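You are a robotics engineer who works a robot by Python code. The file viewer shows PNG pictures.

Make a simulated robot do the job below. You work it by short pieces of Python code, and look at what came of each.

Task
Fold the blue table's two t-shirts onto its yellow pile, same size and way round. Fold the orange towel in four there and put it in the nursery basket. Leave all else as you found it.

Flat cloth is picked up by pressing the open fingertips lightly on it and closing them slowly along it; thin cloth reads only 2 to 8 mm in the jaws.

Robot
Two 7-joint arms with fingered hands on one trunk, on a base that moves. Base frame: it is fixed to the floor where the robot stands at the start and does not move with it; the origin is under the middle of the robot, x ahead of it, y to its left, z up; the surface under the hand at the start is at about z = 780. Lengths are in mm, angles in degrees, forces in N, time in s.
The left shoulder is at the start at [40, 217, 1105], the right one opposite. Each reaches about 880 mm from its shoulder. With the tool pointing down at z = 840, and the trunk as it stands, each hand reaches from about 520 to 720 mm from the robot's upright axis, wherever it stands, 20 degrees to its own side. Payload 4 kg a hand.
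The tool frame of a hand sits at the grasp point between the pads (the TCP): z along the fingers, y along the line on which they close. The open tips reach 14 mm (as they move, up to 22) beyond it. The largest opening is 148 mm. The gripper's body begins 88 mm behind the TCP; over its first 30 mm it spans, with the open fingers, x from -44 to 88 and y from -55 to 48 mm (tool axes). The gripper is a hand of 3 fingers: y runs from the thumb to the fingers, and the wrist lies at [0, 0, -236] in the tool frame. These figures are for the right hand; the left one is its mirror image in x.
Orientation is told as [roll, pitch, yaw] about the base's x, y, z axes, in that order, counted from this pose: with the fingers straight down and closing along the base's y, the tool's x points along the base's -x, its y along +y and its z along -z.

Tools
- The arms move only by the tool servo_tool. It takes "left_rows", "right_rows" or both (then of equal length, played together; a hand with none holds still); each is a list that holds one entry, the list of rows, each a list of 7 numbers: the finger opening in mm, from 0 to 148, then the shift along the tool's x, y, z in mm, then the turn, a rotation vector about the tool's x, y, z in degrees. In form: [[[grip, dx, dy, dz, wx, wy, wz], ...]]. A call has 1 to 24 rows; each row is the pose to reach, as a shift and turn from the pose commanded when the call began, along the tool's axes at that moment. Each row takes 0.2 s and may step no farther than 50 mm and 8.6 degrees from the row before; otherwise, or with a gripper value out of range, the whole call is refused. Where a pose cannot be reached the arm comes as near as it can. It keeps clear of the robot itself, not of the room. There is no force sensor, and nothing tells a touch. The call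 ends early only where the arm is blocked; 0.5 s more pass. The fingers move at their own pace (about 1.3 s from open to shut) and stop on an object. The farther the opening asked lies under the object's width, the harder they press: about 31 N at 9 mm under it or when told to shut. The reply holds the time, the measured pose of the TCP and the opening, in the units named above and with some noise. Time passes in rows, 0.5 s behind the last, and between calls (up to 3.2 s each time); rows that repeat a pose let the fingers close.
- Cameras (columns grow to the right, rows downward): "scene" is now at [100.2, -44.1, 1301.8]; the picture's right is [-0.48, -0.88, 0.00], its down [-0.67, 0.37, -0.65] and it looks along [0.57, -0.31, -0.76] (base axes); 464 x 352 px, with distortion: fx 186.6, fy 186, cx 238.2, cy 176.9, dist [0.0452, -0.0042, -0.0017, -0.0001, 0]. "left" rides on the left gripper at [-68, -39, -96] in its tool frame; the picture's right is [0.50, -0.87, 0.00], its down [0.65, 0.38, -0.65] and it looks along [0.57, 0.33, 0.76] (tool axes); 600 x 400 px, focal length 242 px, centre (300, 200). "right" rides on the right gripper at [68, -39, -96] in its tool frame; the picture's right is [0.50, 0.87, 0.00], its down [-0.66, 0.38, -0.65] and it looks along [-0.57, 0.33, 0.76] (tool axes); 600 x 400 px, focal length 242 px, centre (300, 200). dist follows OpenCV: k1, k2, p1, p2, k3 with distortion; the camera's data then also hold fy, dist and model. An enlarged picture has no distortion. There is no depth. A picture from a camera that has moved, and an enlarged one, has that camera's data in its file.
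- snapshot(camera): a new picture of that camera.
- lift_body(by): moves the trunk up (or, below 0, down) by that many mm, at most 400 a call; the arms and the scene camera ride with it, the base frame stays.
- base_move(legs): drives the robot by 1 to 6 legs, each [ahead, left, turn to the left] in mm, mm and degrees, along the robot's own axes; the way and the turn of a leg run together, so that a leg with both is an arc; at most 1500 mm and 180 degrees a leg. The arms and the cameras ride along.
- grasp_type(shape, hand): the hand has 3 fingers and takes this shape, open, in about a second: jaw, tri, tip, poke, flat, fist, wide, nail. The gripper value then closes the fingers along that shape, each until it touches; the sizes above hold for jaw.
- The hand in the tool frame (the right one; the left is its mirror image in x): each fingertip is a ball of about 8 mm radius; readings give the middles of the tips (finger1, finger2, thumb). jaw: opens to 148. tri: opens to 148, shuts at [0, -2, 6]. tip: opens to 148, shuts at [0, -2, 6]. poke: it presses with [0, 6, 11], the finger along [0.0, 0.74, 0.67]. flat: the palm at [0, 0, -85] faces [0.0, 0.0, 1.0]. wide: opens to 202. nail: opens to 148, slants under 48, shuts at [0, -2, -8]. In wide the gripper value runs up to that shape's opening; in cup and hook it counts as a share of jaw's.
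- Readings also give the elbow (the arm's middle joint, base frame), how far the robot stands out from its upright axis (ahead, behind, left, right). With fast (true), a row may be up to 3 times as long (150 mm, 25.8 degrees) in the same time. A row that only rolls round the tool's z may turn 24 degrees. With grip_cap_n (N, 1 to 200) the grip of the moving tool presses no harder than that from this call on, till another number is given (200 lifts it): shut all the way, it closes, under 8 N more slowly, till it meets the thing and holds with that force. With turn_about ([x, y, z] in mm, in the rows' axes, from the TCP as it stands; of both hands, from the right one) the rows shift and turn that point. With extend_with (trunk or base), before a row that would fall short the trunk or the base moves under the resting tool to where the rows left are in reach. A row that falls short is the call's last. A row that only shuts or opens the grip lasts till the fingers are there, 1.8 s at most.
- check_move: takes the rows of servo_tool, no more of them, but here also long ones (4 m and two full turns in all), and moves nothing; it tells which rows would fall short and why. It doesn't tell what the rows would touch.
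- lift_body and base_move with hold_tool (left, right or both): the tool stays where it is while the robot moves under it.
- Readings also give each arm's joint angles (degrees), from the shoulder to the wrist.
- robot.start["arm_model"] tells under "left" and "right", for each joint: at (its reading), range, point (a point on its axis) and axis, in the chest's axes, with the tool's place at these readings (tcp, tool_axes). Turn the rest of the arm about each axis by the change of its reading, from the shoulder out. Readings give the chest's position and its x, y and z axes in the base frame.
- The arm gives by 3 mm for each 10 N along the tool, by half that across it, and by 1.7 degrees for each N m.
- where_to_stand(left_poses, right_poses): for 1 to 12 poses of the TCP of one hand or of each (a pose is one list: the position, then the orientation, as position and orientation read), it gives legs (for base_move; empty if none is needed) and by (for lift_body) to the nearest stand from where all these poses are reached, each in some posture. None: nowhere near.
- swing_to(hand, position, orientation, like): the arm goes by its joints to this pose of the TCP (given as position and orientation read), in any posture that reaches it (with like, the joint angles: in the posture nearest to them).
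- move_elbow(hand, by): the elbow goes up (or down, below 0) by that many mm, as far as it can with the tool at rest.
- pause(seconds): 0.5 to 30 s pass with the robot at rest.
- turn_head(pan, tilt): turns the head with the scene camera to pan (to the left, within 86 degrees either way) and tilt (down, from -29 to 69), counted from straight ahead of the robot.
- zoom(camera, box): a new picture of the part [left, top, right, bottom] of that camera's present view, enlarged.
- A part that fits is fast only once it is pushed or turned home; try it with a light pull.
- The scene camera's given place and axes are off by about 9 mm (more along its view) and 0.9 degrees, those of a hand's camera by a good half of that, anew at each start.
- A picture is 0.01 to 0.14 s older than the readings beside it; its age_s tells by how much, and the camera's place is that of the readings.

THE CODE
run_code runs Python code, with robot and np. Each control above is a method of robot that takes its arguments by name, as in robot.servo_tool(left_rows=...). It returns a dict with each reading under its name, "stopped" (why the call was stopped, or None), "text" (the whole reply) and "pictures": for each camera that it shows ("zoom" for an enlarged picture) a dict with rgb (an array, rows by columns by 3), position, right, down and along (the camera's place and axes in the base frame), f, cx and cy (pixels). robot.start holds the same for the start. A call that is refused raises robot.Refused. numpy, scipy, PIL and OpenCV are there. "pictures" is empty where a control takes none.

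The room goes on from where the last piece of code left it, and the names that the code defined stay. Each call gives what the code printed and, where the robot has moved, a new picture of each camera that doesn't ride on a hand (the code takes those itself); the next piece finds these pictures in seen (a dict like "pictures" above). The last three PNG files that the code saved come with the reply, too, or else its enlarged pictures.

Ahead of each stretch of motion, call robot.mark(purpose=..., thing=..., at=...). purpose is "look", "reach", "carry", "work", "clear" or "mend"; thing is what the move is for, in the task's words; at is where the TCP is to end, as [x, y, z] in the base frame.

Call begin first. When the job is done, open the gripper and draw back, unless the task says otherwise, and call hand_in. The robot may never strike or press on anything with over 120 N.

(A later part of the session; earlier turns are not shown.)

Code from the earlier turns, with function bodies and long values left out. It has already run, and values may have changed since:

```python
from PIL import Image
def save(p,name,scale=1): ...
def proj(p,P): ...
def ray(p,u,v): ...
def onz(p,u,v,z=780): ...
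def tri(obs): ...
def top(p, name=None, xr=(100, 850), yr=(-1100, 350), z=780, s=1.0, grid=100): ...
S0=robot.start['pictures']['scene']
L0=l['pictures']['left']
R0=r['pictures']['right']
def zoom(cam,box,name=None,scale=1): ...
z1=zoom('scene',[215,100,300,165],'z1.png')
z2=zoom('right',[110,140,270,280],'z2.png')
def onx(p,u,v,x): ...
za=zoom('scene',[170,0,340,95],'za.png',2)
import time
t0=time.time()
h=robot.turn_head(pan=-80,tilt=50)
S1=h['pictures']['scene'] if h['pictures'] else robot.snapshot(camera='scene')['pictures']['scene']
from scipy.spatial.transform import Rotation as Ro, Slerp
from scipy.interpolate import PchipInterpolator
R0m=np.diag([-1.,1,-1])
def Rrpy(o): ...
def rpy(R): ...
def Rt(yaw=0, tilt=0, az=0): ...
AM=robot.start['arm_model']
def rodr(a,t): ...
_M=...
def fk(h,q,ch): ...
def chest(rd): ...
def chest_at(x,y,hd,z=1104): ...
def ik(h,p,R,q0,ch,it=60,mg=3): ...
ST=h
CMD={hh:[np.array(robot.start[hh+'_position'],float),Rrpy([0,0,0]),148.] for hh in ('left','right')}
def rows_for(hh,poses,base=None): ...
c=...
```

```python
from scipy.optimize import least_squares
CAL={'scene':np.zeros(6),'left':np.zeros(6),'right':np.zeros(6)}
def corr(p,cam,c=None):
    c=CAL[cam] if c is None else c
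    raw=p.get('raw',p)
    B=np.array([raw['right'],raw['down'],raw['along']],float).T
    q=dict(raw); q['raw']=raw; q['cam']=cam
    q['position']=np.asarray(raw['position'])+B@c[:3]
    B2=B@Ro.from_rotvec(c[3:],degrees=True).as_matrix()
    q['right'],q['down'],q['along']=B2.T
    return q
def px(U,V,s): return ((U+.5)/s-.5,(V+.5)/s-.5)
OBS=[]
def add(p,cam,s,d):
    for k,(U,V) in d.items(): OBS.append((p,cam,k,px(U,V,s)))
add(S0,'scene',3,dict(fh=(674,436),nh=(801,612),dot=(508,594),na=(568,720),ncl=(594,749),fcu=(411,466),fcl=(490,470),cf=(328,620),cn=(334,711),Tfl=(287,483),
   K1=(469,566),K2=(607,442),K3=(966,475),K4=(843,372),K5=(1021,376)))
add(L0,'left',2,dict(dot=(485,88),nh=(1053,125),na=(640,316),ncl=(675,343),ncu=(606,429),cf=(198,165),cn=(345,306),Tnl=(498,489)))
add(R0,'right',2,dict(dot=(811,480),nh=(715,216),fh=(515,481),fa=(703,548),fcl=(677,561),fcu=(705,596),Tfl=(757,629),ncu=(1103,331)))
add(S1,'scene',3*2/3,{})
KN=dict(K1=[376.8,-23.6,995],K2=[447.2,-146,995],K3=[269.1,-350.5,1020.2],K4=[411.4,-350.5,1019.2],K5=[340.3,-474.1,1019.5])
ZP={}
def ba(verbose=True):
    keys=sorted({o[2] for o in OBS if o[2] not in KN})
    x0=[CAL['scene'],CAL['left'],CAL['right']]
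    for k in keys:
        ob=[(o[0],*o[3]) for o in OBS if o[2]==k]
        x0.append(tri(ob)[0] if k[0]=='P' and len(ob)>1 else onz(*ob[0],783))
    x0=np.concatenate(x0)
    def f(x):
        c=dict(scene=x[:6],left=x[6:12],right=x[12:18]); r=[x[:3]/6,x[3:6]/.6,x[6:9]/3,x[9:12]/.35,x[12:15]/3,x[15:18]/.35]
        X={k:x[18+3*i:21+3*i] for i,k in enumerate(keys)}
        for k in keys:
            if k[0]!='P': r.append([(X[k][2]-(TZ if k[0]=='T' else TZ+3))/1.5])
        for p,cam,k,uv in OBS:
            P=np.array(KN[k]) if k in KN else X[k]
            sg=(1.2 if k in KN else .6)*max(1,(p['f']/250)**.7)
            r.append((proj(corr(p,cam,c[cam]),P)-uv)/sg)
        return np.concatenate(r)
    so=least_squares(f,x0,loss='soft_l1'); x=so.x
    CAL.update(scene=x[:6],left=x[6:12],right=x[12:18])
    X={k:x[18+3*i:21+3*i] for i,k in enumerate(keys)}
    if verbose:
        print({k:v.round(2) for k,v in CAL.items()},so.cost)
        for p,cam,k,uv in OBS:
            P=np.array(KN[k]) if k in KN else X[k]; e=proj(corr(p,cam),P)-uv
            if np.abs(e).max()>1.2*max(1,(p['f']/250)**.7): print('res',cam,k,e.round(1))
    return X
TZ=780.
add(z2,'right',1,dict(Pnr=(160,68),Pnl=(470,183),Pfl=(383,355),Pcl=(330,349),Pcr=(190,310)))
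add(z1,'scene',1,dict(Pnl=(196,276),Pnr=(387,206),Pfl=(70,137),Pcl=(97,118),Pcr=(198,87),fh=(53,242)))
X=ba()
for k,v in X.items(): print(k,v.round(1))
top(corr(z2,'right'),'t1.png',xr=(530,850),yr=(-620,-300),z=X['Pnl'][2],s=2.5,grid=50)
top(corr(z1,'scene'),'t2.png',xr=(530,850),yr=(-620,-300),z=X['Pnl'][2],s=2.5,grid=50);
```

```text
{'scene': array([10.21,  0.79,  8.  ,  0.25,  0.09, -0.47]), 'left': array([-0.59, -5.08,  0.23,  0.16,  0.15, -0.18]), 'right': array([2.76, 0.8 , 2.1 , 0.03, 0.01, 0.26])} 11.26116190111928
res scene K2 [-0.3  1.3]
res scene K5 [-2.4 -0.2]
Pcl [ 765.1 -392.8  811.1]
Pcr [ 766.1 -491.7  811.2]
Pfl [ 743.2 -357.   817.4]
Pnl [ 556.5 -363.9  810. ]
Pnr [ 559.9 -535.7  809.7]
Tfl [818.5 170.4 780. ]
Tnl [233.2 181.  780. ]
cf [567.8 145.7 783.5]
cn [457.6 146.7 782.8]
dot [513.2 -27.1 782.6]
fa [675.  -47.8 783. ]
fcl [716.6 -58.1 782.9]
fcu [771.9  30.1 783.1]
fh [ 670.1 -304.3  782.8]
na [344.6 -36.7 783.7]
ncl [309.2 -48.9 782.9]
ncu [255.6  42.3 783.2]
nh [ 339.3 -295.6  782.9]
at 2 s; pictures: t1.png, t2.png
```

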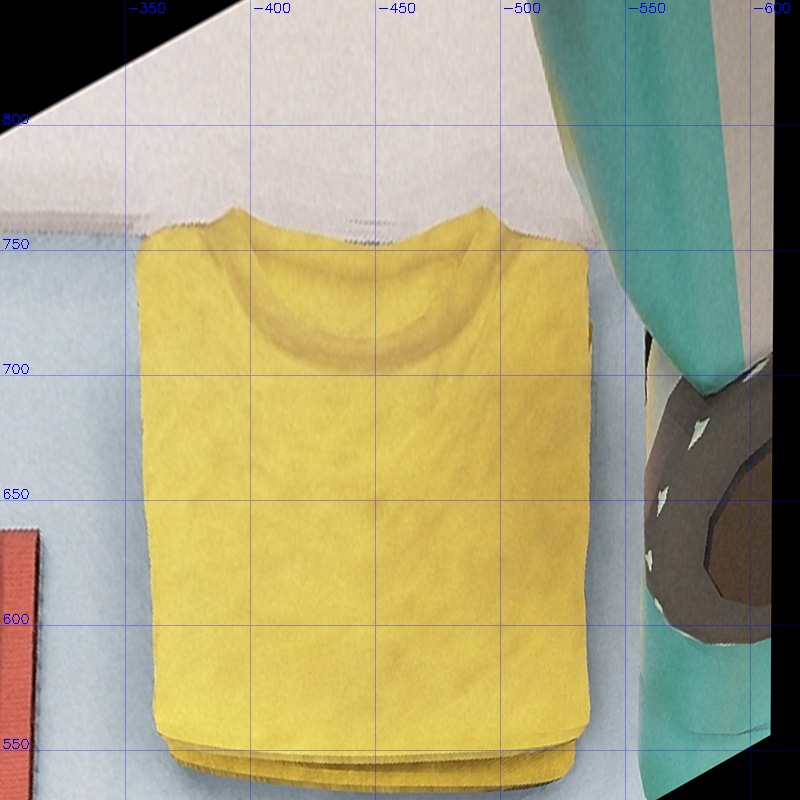

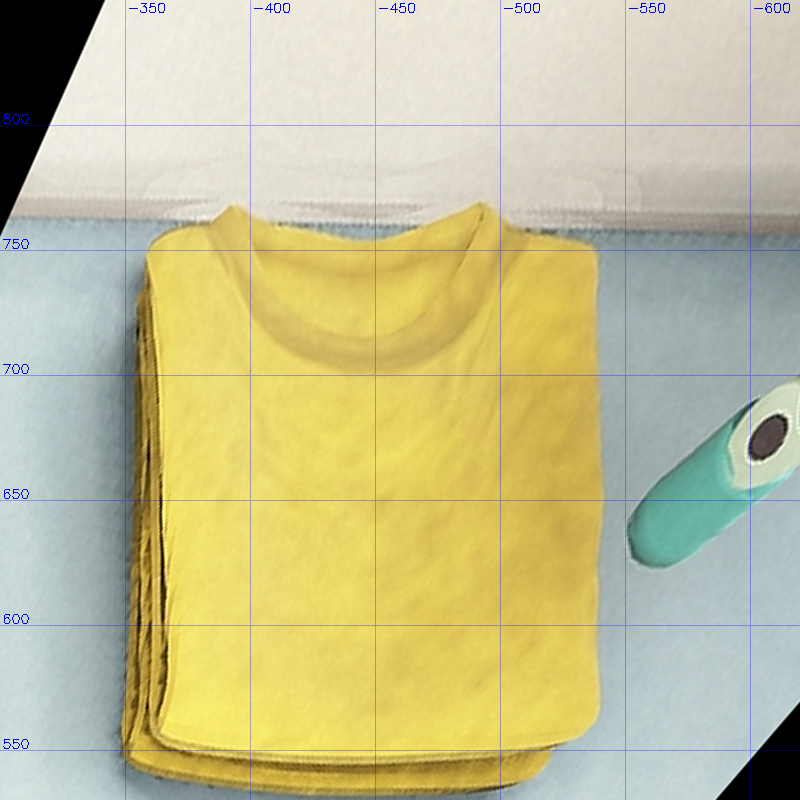

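```python
def path(keys,step=35,astep=7,n=None):
    # keys: list of (p,R,g); smooth curve through them, eased at the ends
    P=np.array([k[0] for k in keys],float); G=np.array([k[2] for k in keys],float)
    Rs=Ro.from_matrix([k[1] for k in keys])
    d=[max(np.linalg.norm(P[i+1]-P[i])/step,np.degrees((Rs[i].inv()*Rs[i+1]).magnitude())/astep,abs(G[i+1]-G[i])/22,1e-3) for i in range(len(keys)-1)]
    T=np.r_[0,np.cumsum(d)]
    return samp(keys,T,n or int(np.ceil(T[-1]*1.12)))
def samp(keys,T,n,ease=True):
    P=np.array([k[0] for k in keys],float); G=np.array([k[2] for k in keys],float); Rs=Ro.from_matrix([k[1] for k in keys])
    v=np.ones(n)
    if ease and n>=4: v[0]=v[-1]=.55
    t=np.clip(np.cumsum(v)/v.sum()*T[-1],0,T[-1])
    return list(zip(PchipInterpolator(T,P)(t),Slerp(T,Rs)(t).as_matrix(),np.interp(t,T,G)))
def path2(kl,kr,step=35,astep=7,n=None):
    def dd(keys):
        return np.array([max(np.linalg.norm(np.subtract(keys[i+1][0],keys[i][0]))/step,np.degrees(Ro.from_matrix(keys[i][1].T@keys[i+1][1]).magnitude())/astep,abs(keys[i+1][2]-keys[i][2])/22,1e-3) for i in range(len(keys)-1)])
    T=np.r_[0,np.cumsum(np.maximum(dd(kl),dd(kr)))]; n=n or int(np.ceil(T[-1]*1.1))
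    return samp(kl,T,n),samp(kr,T,n)
def margin(h,q): rg=_M[h]['rg']; m=np.minimum(q-rg[:,0],rg[:,1]-q); return m
def nullstep(h,q,ch,gain=3):
    pp,RR,P,A=fk(h,q,ch); J=np.vstack([np.cross(A,pp-P).T,200*A.T]); nv=np.linalg.svd(J)[2][-1]
    cost=lambda q:np.sum(np.exp(-margin(h,q)/12))
    c=[cost(q+s*gain*nv) for s in (-1,0,1)]
    return q+(np.argmin(c)-1)*gain*nv
def follow(h,q,poses,ch,ns=True):
    Q=[];E=[]
    for p,R,g in poses:
        if ns: q=nullstep(h,q,ch)
        q,e=ik(h,np.asarray(p,float),R,q,ch); Q.append(q);E.append(e)
    return np.array(Q),np.array(E)
def sols(h,p,R,ch,n=60,seed=0):
    rs=np.random.RandomState(seed); rg=_M[h]['rg']; out=[]
    for i in range(n):
        q,e=ik(h,np.asarray(p,float),R,rs.uniform(rg[:,0],rg[:,1]),ch,it=80)
        if e<1:
            for k in range(25): q,e=ik(h,np.asarray(p,float),R,nullstep(h,q,ch),ch)
            if e<1 and all(abs(q-o).max()>25 for o in out): out.append(q)
    return out
def rep(h,Q,E,ch):
    m=np.array([margin(h,q) for q in Q]); el=np.array([fk(h,q,ch)[2][3] for q in Q])
    return f"err {E.max():.0f} minmargin {m.min(0).round()} elbow z {el[:,2].min():.0f}..{el[:,2].max():.0f} y {el[:,1].min():.0f}..{el[:,1].max():.0f} maxdq {abs(np.diff(Q,axis=0)).max():.0f}"
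ch=chest_at(-70,-85,0,1180)
for hh,y,yaws in (('left',110,(180,90,135)),('right',-282,(0,90,45))):
  for yaw in yaws:
    keys=[([420,y,792],Rt(yaw),0),([370,y,980],Rt(yaw),0),([235,y,1155],Rt(yaw),0),([420,y,950],Rt(yaw,10),0),([590,y,805],Rt(yaw,25),0),([400,y,900],Rt(yaw,10),0),([260 if hh=='left' else 350,y-(65 if hh=='left' else 0),792],Rt(yaw),0)]
    ps=path(keys)
    for q in sols(hh,keys[0][0],keys[0][1],ch,30):
        Q,E=follow(hh,q,ps,ch); print(hh,yaw,q.round(),rep(hh,Q,E,ch))
```

```text
left 180 [  78.   37. -101.   96. -127.   87.  127.] err 0 minmargin [46. 51. 41. 14. 15. 43. 20.] elbow z 1059..1334 y 284..382 maxdq 9
left 180 [  66.   37.  -83.   96.  103. -103.    1.] err 1 minmargin [ 16.  52.  24.  14.   3.  56. 133.] elbow z 1046..1434 y 288..377 maxdq 16
left 180 [ 38.  22. -34.  96. 152. 157.  60.] err 260 minmargin [97. 25. 93.  4.  4.  3. 77.] elbow z 905..1058 y 141..349 maxdq 17
left 90 [  80.   37. -103.   97. -126.   85.   38.] err 0 minmargin [46. 51. 34. 14. 24. 44. 97.] elbow z 1116..1337 y 282..382 maxdq 9
left 90 [  67.   37.  -84.   96.  103. -102.  -89.] err 1 minmargin [16. 52. 23. 14.  3. 56. 66.] elbow z 1047..1434 y 288..377 maxdq 16
left 90 [ 38.  22. -34.  96. 153. 157. -29.] err 261 minmargin [ 97.  25.  93.   4.   5.   3. 130.] elbow z 905..1058 y 143..349 maxdq 17
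left 135 [  80.   37. -104.   97. -125.   85.   83.] err 0 minmargin [45. 51. 35. 14. 23. 43. 52.] elbow z 1113..1337 y 283..382 maxdq 9
left 135 [ 69.  37. -87.  96. 103. -99. -45.] err 1 minmargin [ 16.  52.  24.  14.   3.  56. 111.] elbow z 1047..1434 y 288..377 maxdq 16
left 135 [ 38.  22. -34.  97. 153. 157.  15.] err 260 minmargin [ 97.  25.  93.   3.   5.   3. 121.] elbow z 905..1061 y 143..349 maxdq 17
right 0 [  78.   38. -101.   97. -127.   87.  126.] err 0 minmargin [46. 53. 41. 13. 29. 42. 35.] elbow z 1106..1332 y -553..-453 maxdq 9
right 0 [  67.   38.  -84.   97.  103. -101.   -0.] err 3 minmargin [ 15.  53.  21.  13.   4.  57. 151.] elbow z 1068..1434 y -547..-457 maxdq 22
right 0 [ 38.  22. -32.  97. 152. 157.  59.] err 259 minmargin [ 97.  25. 107.   3.   6.   3.  87.] elbow z 914..1016 y -511..-308 maxdq 18
right 90 [  80.   38. -104.   97. -125.   84.   37.] err 0 minmargin [ 46.  52.  38.  13.  33.  43. 122.] elbow z 1125..1333 y -553..-452 maxdq 9
right 90 [  66.   38.  -82.   97.  103. -102.  -90.] err 2 minmargin [15. 53. 21. 13.  3. 55. 66.] elbow z 1068..1434 y -548..-457 maxdq 23
right 90 [ 38.  22. -33.  97. 153. 157. -31.] err 259 minmargin [ 96.  24. 107.   3.   7.   4. 126.] elbow z 913..1018 y -513..-304 maxdq 17
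right 45 [  80.   38. -104.   97. -125.   84.   82.] err 0 minmargin [46. 52. 38. 13. 32. 43. 77.] elbow z 1124..1333 y -553..-452 maxdq 9
right 45 [ 74.  38. -95.  97. 103. -92. -47.] err 2 minmargin [ 15.  53.  21.  13.   3.  56. 111.] elbow z 1068..1434 y -548..-457 maxdq 23
right 45 [ 38.  22. -33.  97. 154. 156.  15.] err 260 minmargin [ 97.  25. 107.   3.   7.   4. 133.] elbow z 914..1016 y -511..-306 maxdq 21
at 2 s; pictures: none, as the robot has not moved
```

```python
LOG=[]
def meas(hh,rd=None):
    rd=rd or ST; return np.array(rd[hh+'_position'],float),Rrpy(rd[hh+'_orientation'])
def sync(rd,hands=('left','right')):
    global ST
    ST=rd
    for hh in hands: CMD[hh][0],CMD[hh][1]=meas(hh,rd)
def brief(rd=None):
    rd=rd or ST
    for hh in ('left','right'):
        p,R=meas(hh,rd)
        print(hh,p,'d',(p-CMD[hh][0]).round(1),'ang',round(np.degrees(Ro.from_matrix(R.T@CMD[hh][1]).magnitude()),1),'grip',rd[hh+'_grip_width'],'q',np.round(rd[hh+'_joint angles']).astype(int).tolist(),'elb',rd[hh+'_elbow'],'tips',rd[hh+'_fingertips'])
    print('t',rd['t'],'base',rd['robot x, y, heading'],'chest z',rd['chest position'][2],'stopped',rd['stopped'])
def chk(left=None,right=None):
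    kw={}
    for hh,ps in (('left',left),('right',right)):
        if ps is not None:
            if len(ps)>24: ps=[ps[i] for i in np.linspace(0,len(ps)-1,24).round().astype(int)]
            kw[hh+'_rows']=[rows_for(hh,ps)]
    t=robot.check_move(**kw)['text']
    return '\n'.join(x for x in t.split('\n') if 'fingertips' not in x)
def go(left=None,right=None,force=False,quiet=False,**kw):
    global ST
    if not force:
        t=chk(left,right)
        if 'every row is in reach' not in t or 'short' in t: raise RuntimeError(t)
    n=len(left if left is not None else right); k=int(np.ceil(n/24)); cuts=np.linspace(0,n,k+1).round().astype(int)
    for a,b in zip(cuts[:-1],cuts[1:]):
        arg={hh+'_rows':[rows_for(hh,ps[a:b])] for hh,ps in (('left',left),('right',right)) if ps is not None}
        rd=robot.servo_tool(**arg,**kw); ST=rd; LOG.append(rd['text'])
        for hh,ps in (('left',left),('right',right)):
            if ps is not None: CMD[hh]=[np.array(ps[b-1][0],float),np.array(ps[b-1][1]),float(ps[b-1][2])]
        known=set(robot.start.keys())
        extra={k_:v for k_,v in rd.items() if k_ not in known}
        if extra: print('EXTRA',extra)
        if rd['stopped'] or any('short' in k_ for k_ in extra):
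            print(rd['text']); sync(rd); raise RuntimeError('stopped')
    if not quiet: brief()
    return rd
def cur(hh): return (CMD[hh][0].copy(),CMD[hh][1].copy(),CMD[hh][2])
def snap(cam,name=None,scale=1):
    p=corr(robot.snapshot(camera=cam)['pictures'][cam],cam)
    if name: save(p,name,scale)
    return p
def zm(cam,box,name=None,scale=1): return corr(zoom(cam,box,name,scale),cam)
def shirtframe(hem,col):
    hem=np.array(hem,float); v=np.array(col,float)-hem; v/=np.linalg.norm(v); u=np.array([v[1],-v[0]])
    return lambda a,b,z=0: np.r_[hem+a*u+b*v,z]
F=shirtframe((504.7,-300),(512.7,146))
gl=F(-89,408,830); gr=F(-89,20,830); print(gl,gr)
robot.mark(purpose='reach',thing='red t-shirt',at=gl.tolist())
sync(robot.base_move(legs=[[-70,-80,0]])); sync(robot.lift_body(by=75)); sync(robot.turn_head(pan=0,tilt=55)); brief()
pl=path([cur('left'),([410,40,960],Rt(55),90),(gl+[0,0,30],Rt(90),46)]); print(len(pl)); go(left=pl)
```

```text
[423.03152276 109.53053589 830.        ] [ 416.07300084 -278.40706086  830.        ]
left [ 378.  -143.7 1075.2] d [0. 0. 0.] ang 0.0 grip 147.8 q [104, 4, -84, 88, -117, 120, -45] elb [324.0, 130.0, 1273.0] tips [[-71.2, 40.7, 6.0], [71.0, 40.7, 6.2], [0.6, -81.7, 6.0]]
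right [ 270.  -472.2 1099.9] d [0. 0. 0.] ang 0.0 grip 147.8 q [-10, 117, 22, 121, -94, 103, 95] elb [27.0, -616.0, 1347.1] tips [[71.0, 41.1, 5.5], [-71.3, 41.1, 6.5], [-0.2, -82.5, 6.2]]
t 7.1 base [-71.7, -79.4, 0.1] chest z 1177.8 stopped None
15
EXTRA {"left joints allow a turn about the tool's z of": [210.0, -160.0]}
left [421.4 110.5 861. ] d [-1.6  1.   1. ] ang 0.1 grip 45.6 q [73, 39, -80, 102, -140, 112, 26] elb [261.0, 343.0, 1097.0] tips [[-26.4, 14.8, 5.5], [25.2, 15.5, 6.0], [-0.7, -31.3, 5.5]]
right [ 270.  -471.8 1100. ] d [0.  0.4 0.1] ang 0.0 grip 147.8 q [-10, 117, 22, 121, -94, 102, 95] elb [27.0, -617.0, 1348.0] tips [[71.0, 41.1, 5.5], [-71.3, 41.1, 6.5], [-0.2, -82.5, 6.2]]
t 11.5 base [-71.7, -79.4, 0.1] chest z 1179.8 stopped None
at 11 s; pictures: scene
```

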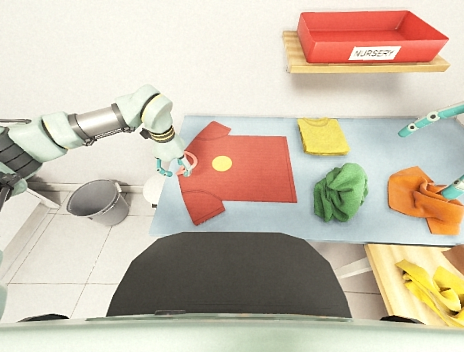

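```python
ch=chest(ST); tgt=gr+[0,0,70]
q1,e=ik('right',tgt,Rt(90),[75,39,-88,100,-135,105,28],ch); q0=np.array(ST['right_joint angles']); print(q1.round(),e)
for t in np.linspace(0,1,9):
    p,R,P,A=fk('right',q0+(q1-q0)*t,ch); print(p.round(),R[:,2].round(2),'elb',P[3].round(),'wr',P[5].round())
Sa=zm('scene',[140,100,464,250],'s.png',2)
```

```text
[  81.   41.  -86.  104. -132.  110.   27.] 0.04033576152204763
[ 266. -470. 1103.] [ 0. -0. -1.] elb [  28. -616. 1348.] wr [ 265. -470. 1339.]
[ 260. -507. 1070.] [ 0.04  0.09 -1.  ] elb [  -3. -642. 1295.] wr [ 252. -529. 1305.]
[ 262. -519. 1025.] [ 0.05  0.19 -0.98] elb [ -11. -657. 1234.] wr [ 251. -564. 1256.]
[ 276. -504.  977.] [ 0.04  0.28 -0.96] elb [   4. -660. 1175.] wr [ 267. -570. 1203.]
[ 299. -467.  936.] [ 0.    0.34 -0.94] elb [  41. -650. 1126.] wr [ 298. -546. 1158.]
[ 328. -416.  907.] [-0.04  0.35 -0.94] elb [  93. -629. 1096.] wr [ 338. -498. 1128.]
[ 357. -361.  892.] [-0.07  0.29 -0.95] elb [ 153. -598. 1087.] wr [ 375. -431. 1117.]
[ 386. -313.  890.] [-0.07  0.18 -0.98] elb [ 212. -558. 1102.] wr [ 402. -354. 1122.]
[ 416. -278.  900.] [ 0.  0. -1.] elb [ 263. -512. 1139.] wr [ 416. -278. 1136.]
at 11 s; pictures: s.png
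```

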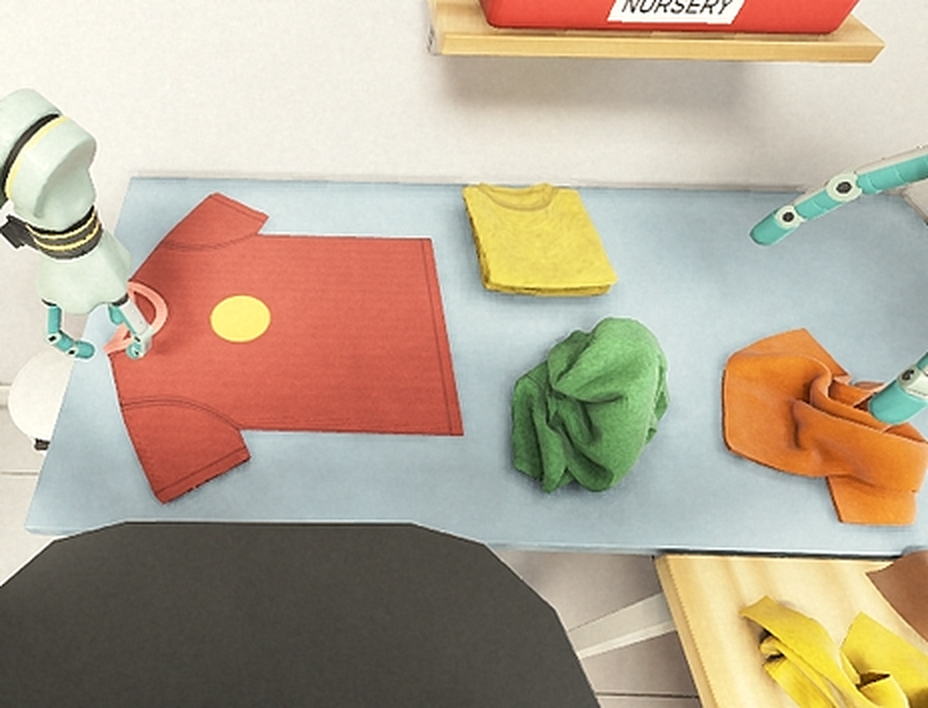

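```python
tgt=gr+[0,0,100]; q1,e=ik('right',tgt,Rt(90),q1,ch)
robot.mark(purpose='reach',thing='red t-shirt',at=gr.tolist())
rd=robot.swing_to(hand='right',position=tgt.tolist(),orientation=[0,0,90],like=q1.tolist()); ST=rd
CMD['right']=[tgt.copy(),Rt(90),148.]; brief()
L1=snap('left','l.png',1.5); R1=snap('right','r.png',1.5)
a=top(L1,None,xr=(250,600),yr=(-60,200),z=783,s=2,grid=50); b=top(R1,None,xr=(250,600),yr=(-400,-100),z=783,s=2,grid=50)
Image.fromarray(np.hstack([a,b])).save('t.png')
```

```text
left [421.5 111.2 860.9] d [-1.5  1.7  0.9] ang 0.1 grip 45.6 q [74, 39, -81, 102, -139, 112, 26] elb [261.0, 343.0, 1099.0] tips [[-26.4, 14.8, 5.5], [25.2, 15.5, 6.0], [-0.7, -31.3, 5.5]]
right [ 415.7 -277.8  930. ] d [-0.4  0.6  0. ] ang 0.3 grip 147.8 q [86, 41, -86, 106, -130, 112, 27] elb [263.0, -515.0, 1160.0] tips [[71.0, 41.1, 5.5], [-71.3, 41.1, 6.5], [-0.2, -82.5, 6.2]]
t 16.9 base [-71.7, -79.4, 0.1] chest z 1179.3 stopped None
at 17 s; pictures: scene, l.png, r.png, t.png
```

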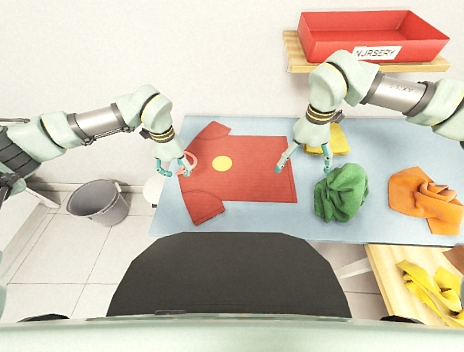

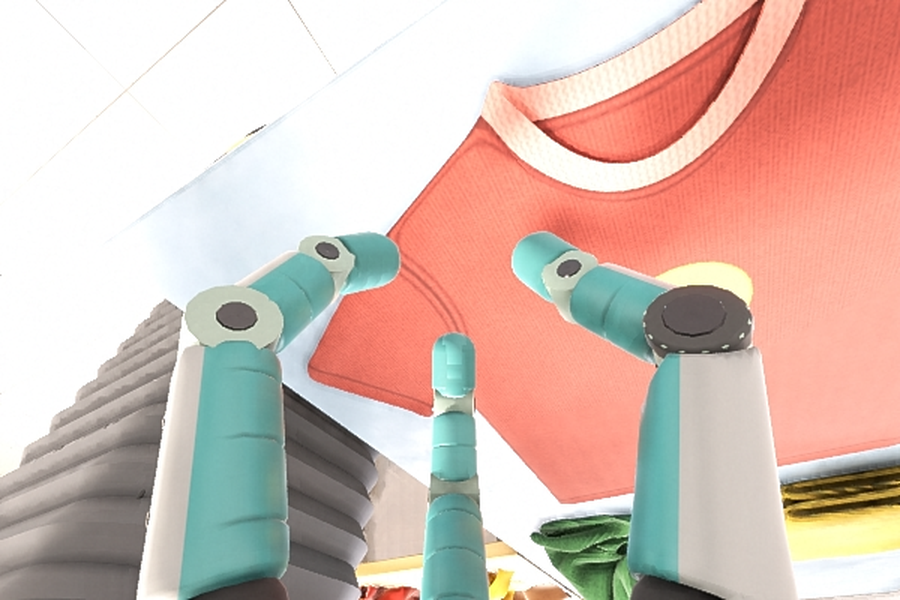

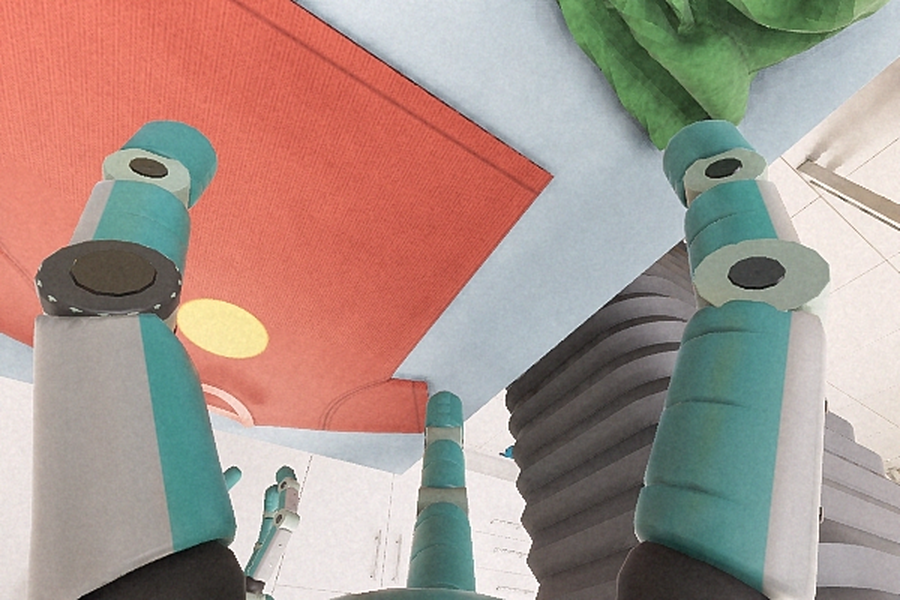

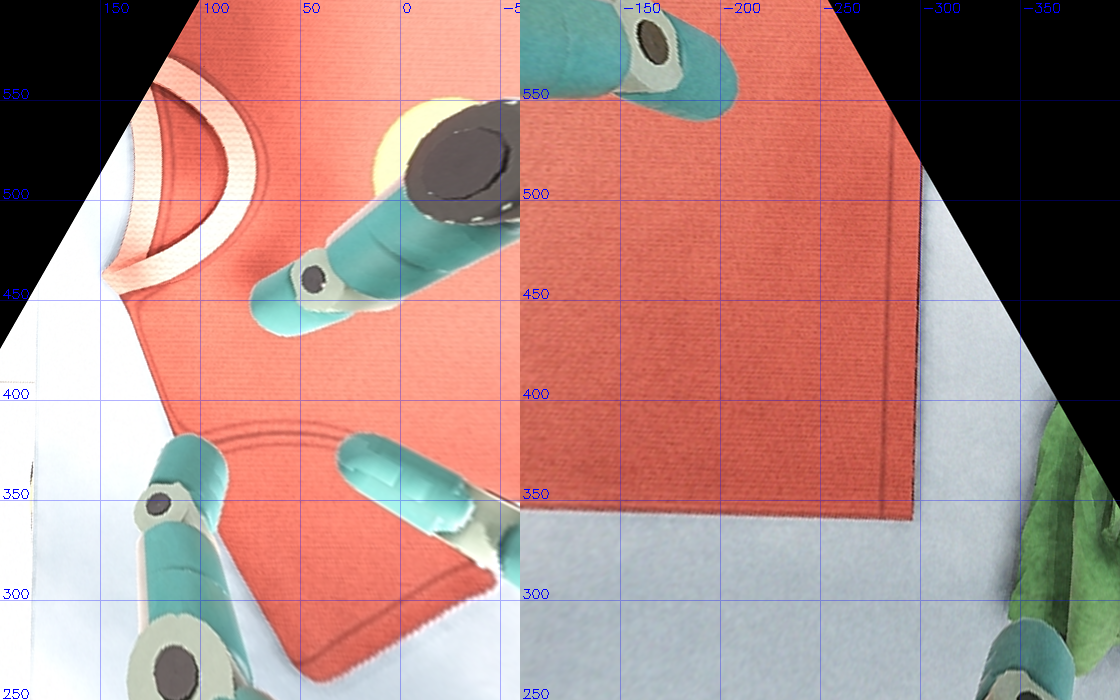

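```python
sync(ST,('left',)); CMD['left'][1]=Rt(90)
gl=np.array([426,107,794.]); gr=np.array([417,-277,794.])
pl,pr=path2([cur('left'),(gl+[0,0,14],Rt(90),46)],[cur('right'),(gr+[0,0,60],Rt(90),70),(gr+[0,0,14],Rt(90),46)],step=30)
for dz in (7,2,0):
    pl.append((gl+[0,0,dz],Rt(90),46)); pr.append((gr+[0,0,dz],Rt(90),46))
go(pl,pr)
L1=snap('left','l.png',1.5); R1=snap('right','r.png',1.5)
```

```text
Traceback (most recent call last):
  File "code12", line 4, in <module>
    pl,pr=path2([cur('left'),(gl+[0,0,14],Rt(90),46)],[cur('right'),(gr+[0,0,60],Rt(90),70),(gr+[0,0,14],Rt(90),46)],step=30)
          ~~~~~^^^^^^^^^^^^^^^^^^^^^^^^^^^^^^^^^^^^^^^^^^^^^^^^^^^^^^^^^^^^^^^^^^^^^^^^^^^^^^^^^^^^^^^^^^^^^^^^^^^^^^^^^^^^^^
  File "code8", line 19, in path2
    return samp(kl,T,n),samp(kr,T,n)
           ~~~~^^^^^^^^
  File "code8", line 14, in samp
    return list(zip(PchipInterpolator(T,P)(t),Slerp(T,Rs)(t).as_matrix(),np.interp(t,T,G)))
                    ~~~~~~~~~~~~~~~~~^^^^^
ValueError: The length of `y` along `axis`=0 doesn't match the length of `x`
at 17 s; pictures: none, as the robot has not moved
```

```python
pl,pr=path2([cur('left'),(gl+[0,0,35],Rt(90),46),(gl+[0,0,14],Rt(90),46)],[cur('right'),(gr+[0,0,60],Rt(90),70),(gr+[0,0,14],Rt(90),46)],step=30)
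for dz in (7,2,0):
    pl.append((gl+[0,0,dz],Rt(90),46)); pr.append((gr+[0,0,dz],Rt(90),46))
go(pl,pr)
L1=snap('left','l.png',1.5); R1=snap('right','r.png',1.5)
```

```text
EXTRA {"left joints allow a turn about the tool's z of": [220.0, -160.0], "right joints allow a turn about the tool's z of": [160.0, -220.0]}
left [426.7 106.2 795.7] d [ 0.7 -0.8  1.7] ang 0.1 grip 46.2 q [66, 36, -80, 97, -143, 106, 26] elb [256.0, 330.0, 1057.0] tips [[-26.4, 14.8, 5.5], [24.9, 15.1, 5.0], [-0.7, -31.3, 5.5]]
right [ 416.6 -277.1  793.8] d [-0.4 -0.1 -0.2] ang 0.1 grip 33.6 q [70, 39, -88, 99, -137, 98, 31] elb [255.0, -504.0, 1079.0] tips [[5.1, -0.5, -3.7], [-6.2, 0.3, -4.8], [-0.4, -16.0, -1.5]]
t 19.2 base [-71.7, -79.3, 0.1] chest z 1179.0 stopped None
at 20 s; pictures: scene, l.png, r.png
```

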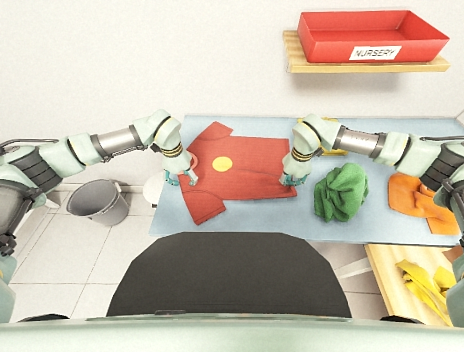

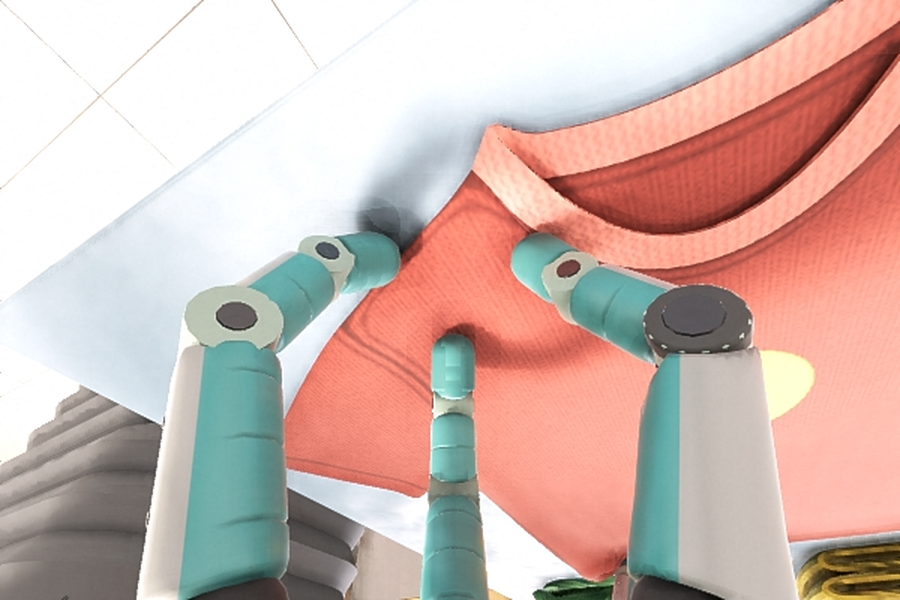

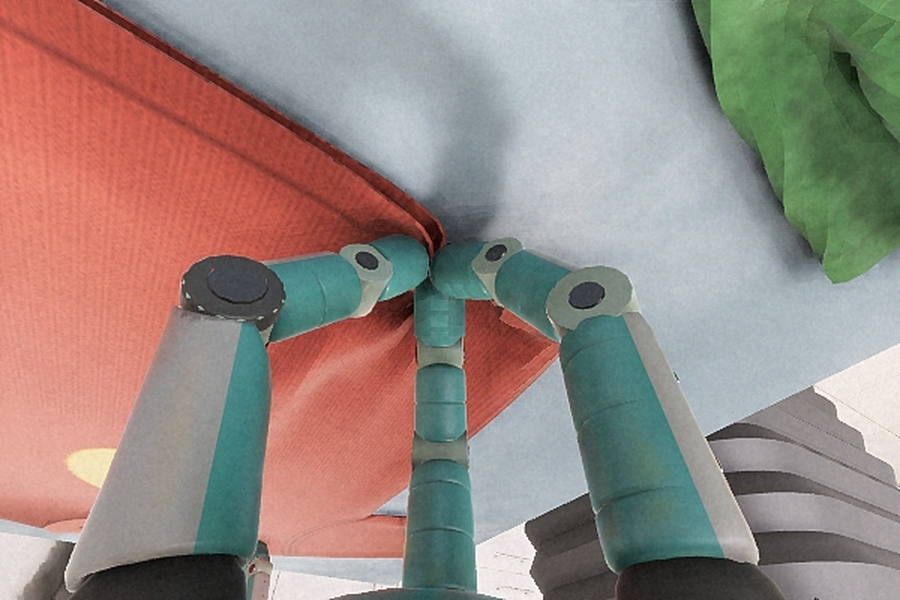

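```python
zm('right',[220,115,380,235],'z.png',1.5); print(LOG[-1])
```

```text
t: 19.2
left_position: [426.7, 106.2, 795.7]
left_orientation: [0.0, 0.1, 90.0]
left_grip_width: 46.2
left_shape: jaw
left_fingertips: [[-26.4, 14.8, 5.5], [24.9, 15.1, 5.0], [-0.7, -31.3, 5.5]]
left_joint angles: [65.8, 36.5, -80.2, 96.8, -143.3, 105.7, 25.7]
left_elbow: [256.0, 330.0, 1057.0]
right_position: [416.6, -277.1, 793.8]
right_orientation: [-0.1, -0.1, 90.0]
right_grip_width: 33.6
right_shape: jaw
right_fingertips: [[5.1, -0.5, -3.7], [-6.2, 0.3, -4.8], [-0.4, -16.0, -1.5]]
right_joint angles: [70.4, 39.1, -88.2, 99.4, -137.1, 98.4, 31.1]
right_elbow: [255.0, -504.0, 1079.0]
left joints allow a turn about the tool's z of: [220.0, -160.0]
right joints allow a turn about the tool's z of: [160.0, -220.0]
trunk travel left (down, up): [-350.0, 156.0]
robot x, y, heading: [-71.7, -79.3, 0.1]
stands out: [570.0, 280.0, 480.0, 490.0]
chest position: [-65.1, -80.1, 1179.0]
chest axes: [[1.0, 0.0001, -0.0043], [-0.0001, 1.0, 0.0003], [0.0043, -0.0003, 1.0]]
head pan, tilt: [0.0, 54.9]
at 20 s; pictures: z.png
```

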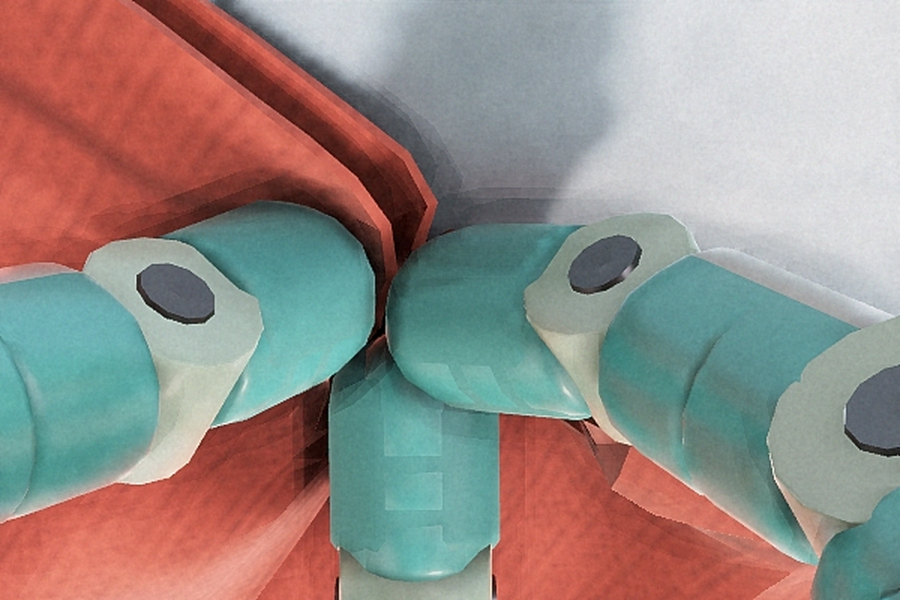

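```python
gs=[39,32,25,18,11,5,0,0]
pl=[(gl,Rt(90),g) for g in gs]; pr=[(gr,Rt(90),g) for g in gs]
go(pl,pr)
L1=snap('left'); R1=snap('right')
a=zm('left',[200,100,400,250]); b=zm('right',[200,100,400,250])
Image.fromarray(np.hstack([a['rgb'],b['rgb']])).save('z.png')
```

```text
EXTRA {"left joints allow a turn about the tool's z of": [220.0, -160.0], "right joints allow a turn about the tool's z of": [160.0, -220.0]}
left [426.5 106.6 794.1] d [ 0.5 -0.4  0.1] ang 0.1 grip 20.4 q [66, 36, -80, 97, -143, 106, 26] elb [256.1, 330.0, 1056.0] tips [[-6.7, 2.6, 0.1], [7.1, 4.1, 1.1], [0.0, -11.5, 1.9]]
right [ 416.7 -276.9  794.5] d [-0.3  0.1  0.5] ang 0.1 grip 17.8 q [70, 39, -88, 100, -137, 98, 31] elb [255.0, -504.0, 1080.0] tips [[5.8, 4.2, 1.7], [-9.0, 4.6, 1.5], [0.4, -8.1, 2.7]]
t 23.6 base [-71.7, -79.4, 0.1] chest z 1179.0 stopped None
at 24 s; pictures: scene, z.png
```

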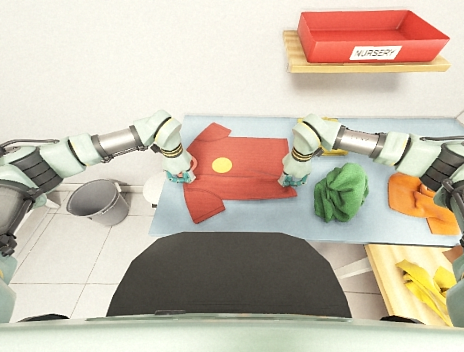

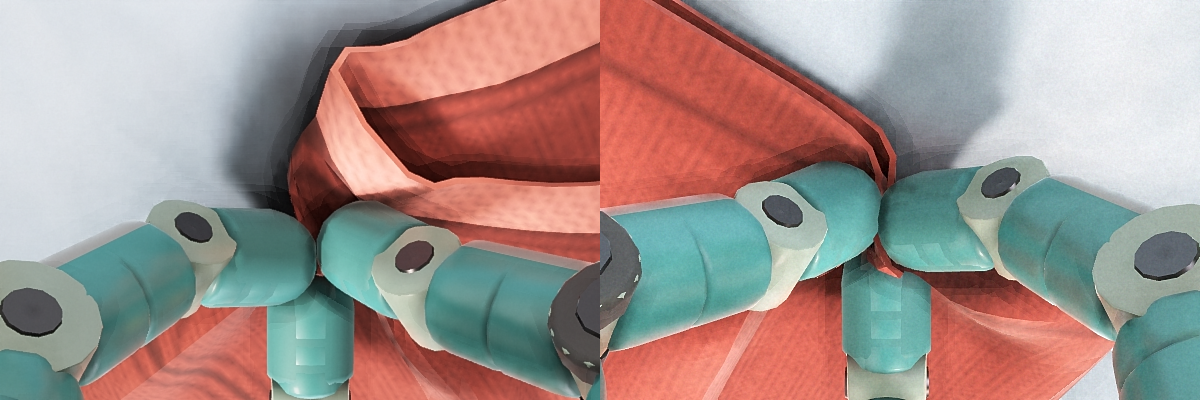

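```python
robot.mark(purpose='work',thing='red t-shirt',at=[590,107,805])
kl=[cur('left'),(gl+[0,0,25],Rt(90),0),([405,107,930],Rt(90),0)]
kr=[cur('right'),(gr+[0,0,25],Rt(90),0),([400,-277,930],Rt(90),0)]
pl,pr=path2(kl,kr,step=22); go(pl,pr)
L1=snap('left','l.png',1.5); R1=snap('right','r.png',1.5); zm('scene',[130,90,350,250],'s.png',2);
```

```text
EXTRA {"left joints allow a turn about the tool's z of": [210.0, -160.0], "right joints allow a turn about the tool's z of": [170.0, -210.0]}
left [405.2 107.1 930. ] d [0.2 0.1 0. ] ang 0.1 grip 20.2 q [81, 40, -79, 108, -136, 120, 26] elb [265.0, 350.0, 1137.0] tips [[-6.7, 2.6, 0.1], [7.0, 3.1, 1.2], [0.0, -11.5, 1.9]]
right [ 400.2 -277.2  930.2] d [ 0.2 -0.2  0.2] ang 0.1 grip 17.8 q [86, 42, -86, 110, -130, 112, 30] elb [259.0, -521.0, 1159.0] tips [[5.8, 4.2, 1.7], [-9.0, 4.6, 1.5], [0.4, -8.1, 2.7]]
t 25.5 base [-71.7, -79.4, 0.1] chest z 1179.0 stopped None
at 26 s; pictures: scene, l.png, r.png, s.png
```

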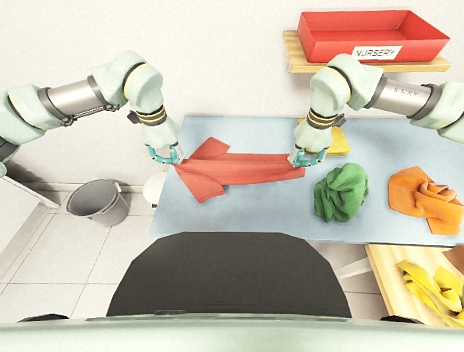

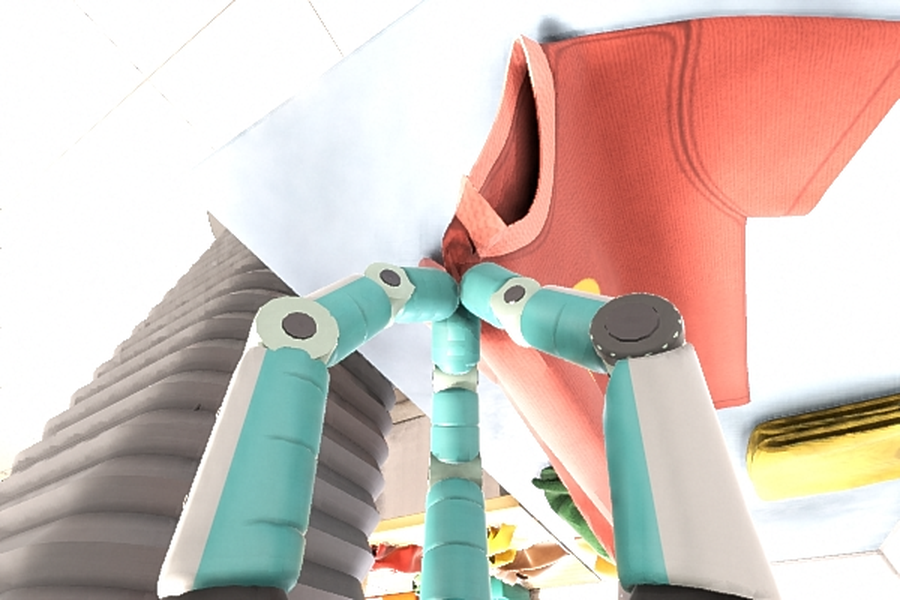

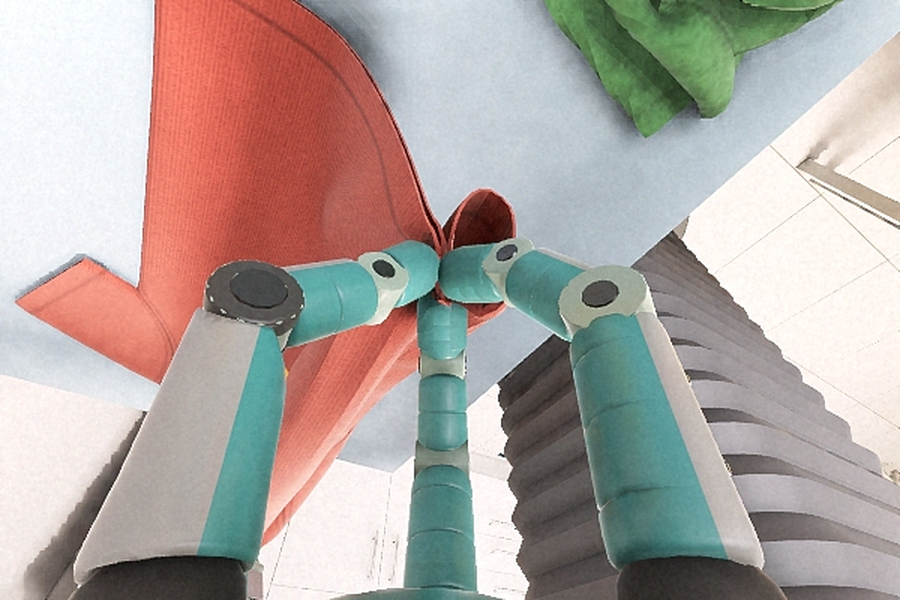

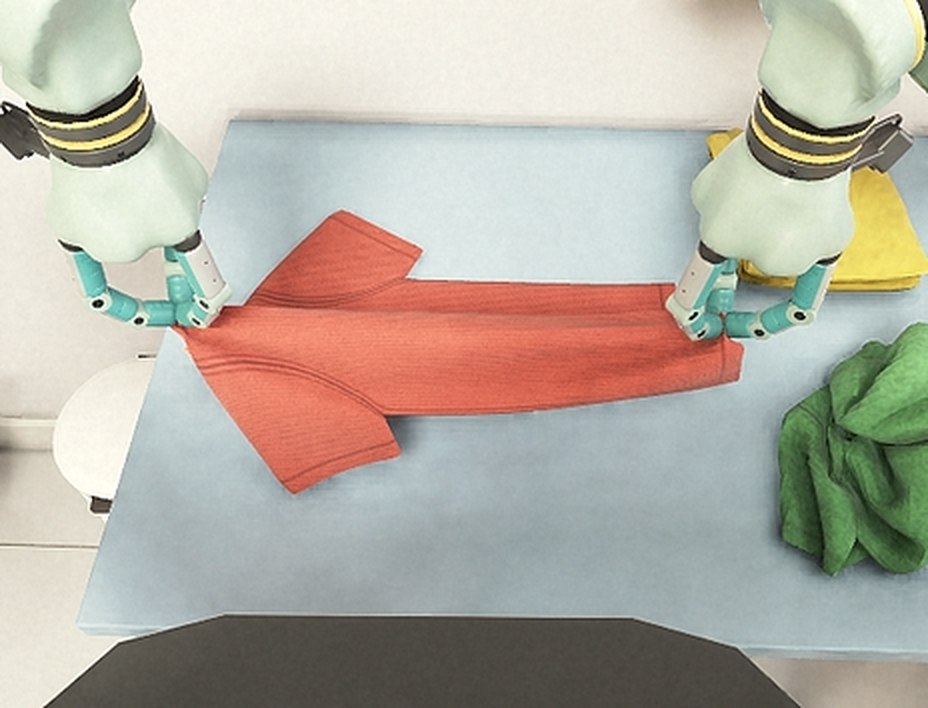

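```python
def go(left=None,right=None,force=False,quiet=False,**kw):
    global ST
    if not force:
        t=chk(left,right)
        if 'every row is in reach' not in t or 'short' in t: raise RuntimeError(t)
    n=len(left if left is not None else right); k=int(np.ceil(n/24)); cuts=np.linspace(0,n,k+1).round().astype(int)
    for a,b in zip(cuts[:-1],cuts[1:]):
        arg={hh+'_rows':[rows_for(hh,ps[a:b])] for hh,ps in (('left',left),('right',right)) if ps is not None}
        rd=robot.servo_tool(**arg,**kw); ST=rd; LOG.append(rd['text'])
        for hh,ps in (('left',left),('right',right)):
            if ps is not None: CMD[hh]=[np.array(ps[b-1][0],float),np.array(ps[b-1][1]),float(ps[b-1][2])]
        extra={k_:v for k_,v in rd.items() if k_ not in robot.start and 'allow a turn' not in k_}
        if extra: print('EXTRA',extra)
        if rd['stopped'] or any('short' in k_ for k_ in extra):
            print(rd['text']); sync(rd); raise RuntimeError('stopped')
    if not quiet: brief()
    return rd
def onx(p,u,v,x):
    d=ray(p,u,v); o=np.asarray(p['position']); return o+d*(x-o[0])/d[0]
kl=[cur('left'),([340,107,1060],Rt(90),0),([228,107,1145],Rt(90),0)]
kr=[cur('right'),([338,-277,1060],Rt(90),0),([228,-277,1145],Rt(90),0)]
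pl,pr=path2(kl,kr,step=32); go(pl,pr)
L1=snap('left','l.png',1.5); R1=snap('right','r.png',1.5)
```

```text
left [ 228.3  106.3 1145.1] d [ 0.3 -0.7  0.1] ang 0.2 grip 20.2 q [105, 42, -59, 132, -109, 143, 44] elb [246.0, 360.0, 1269.0] tips [[-6.6, 2.6, 0.7], [7.0, 3.1, 1.2], [0.0, -11.5, 1.9]]
right [ 228.  -277.4 1145. ] d [ 0.  -0.4  0. ] ang 0.0 grip 17.8 q [110, 46, -66, 132, -104, 136, 44] elb [223.0, -539.0, 1285.0] tips [[5.8, 4.2, 1.7], [-9.0, 4.6, 1.5], [0.4, -8.1, 2.7]]
t 29.6 base [-71.7, -79.4, 0.1] chest z 1177.8 stopped None
at 31 s; pictures: scene, l.png, r.png
```

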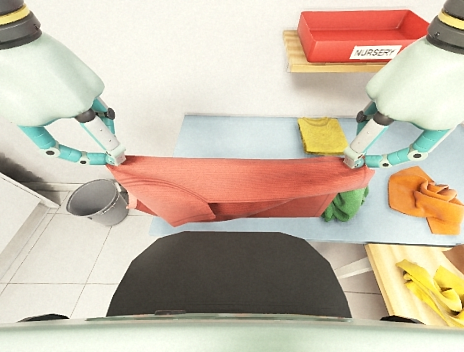

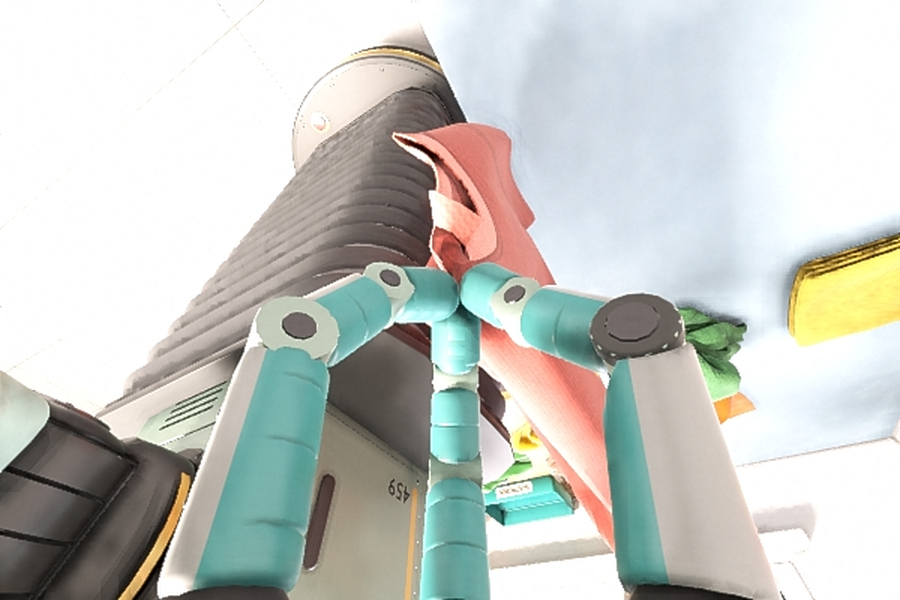

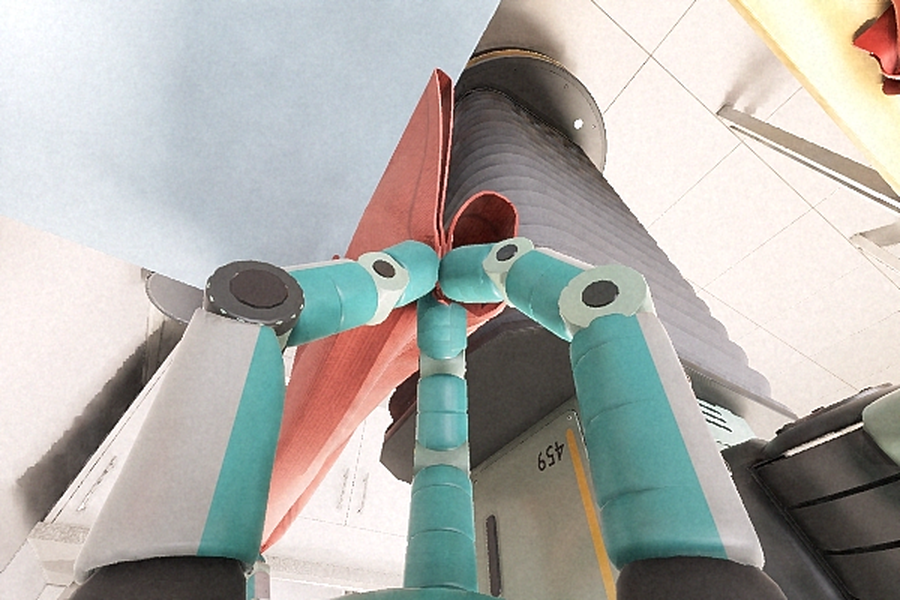

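```python
a=zm('left',[240,60,390,160],'a.png',1.5); b=zm('right',[190,130,280,190],'b.png',1.5)
print(tri([(L1,*px(535,220,1.5)),(R1,*px(335,258,1.5))]))
print(onz(L1,*px(495,128,1.5),783), onz(L1,*px(535,220,1.5),783))
```

```text
(array([256.1, -46.8, 857.2]), array([3.6, 3.6]))
[252.09948005  45.16429155 783.        ] [249.38183255 -90.47745102 783.        ]
at 34 s; pictures: a.png, b.png
```

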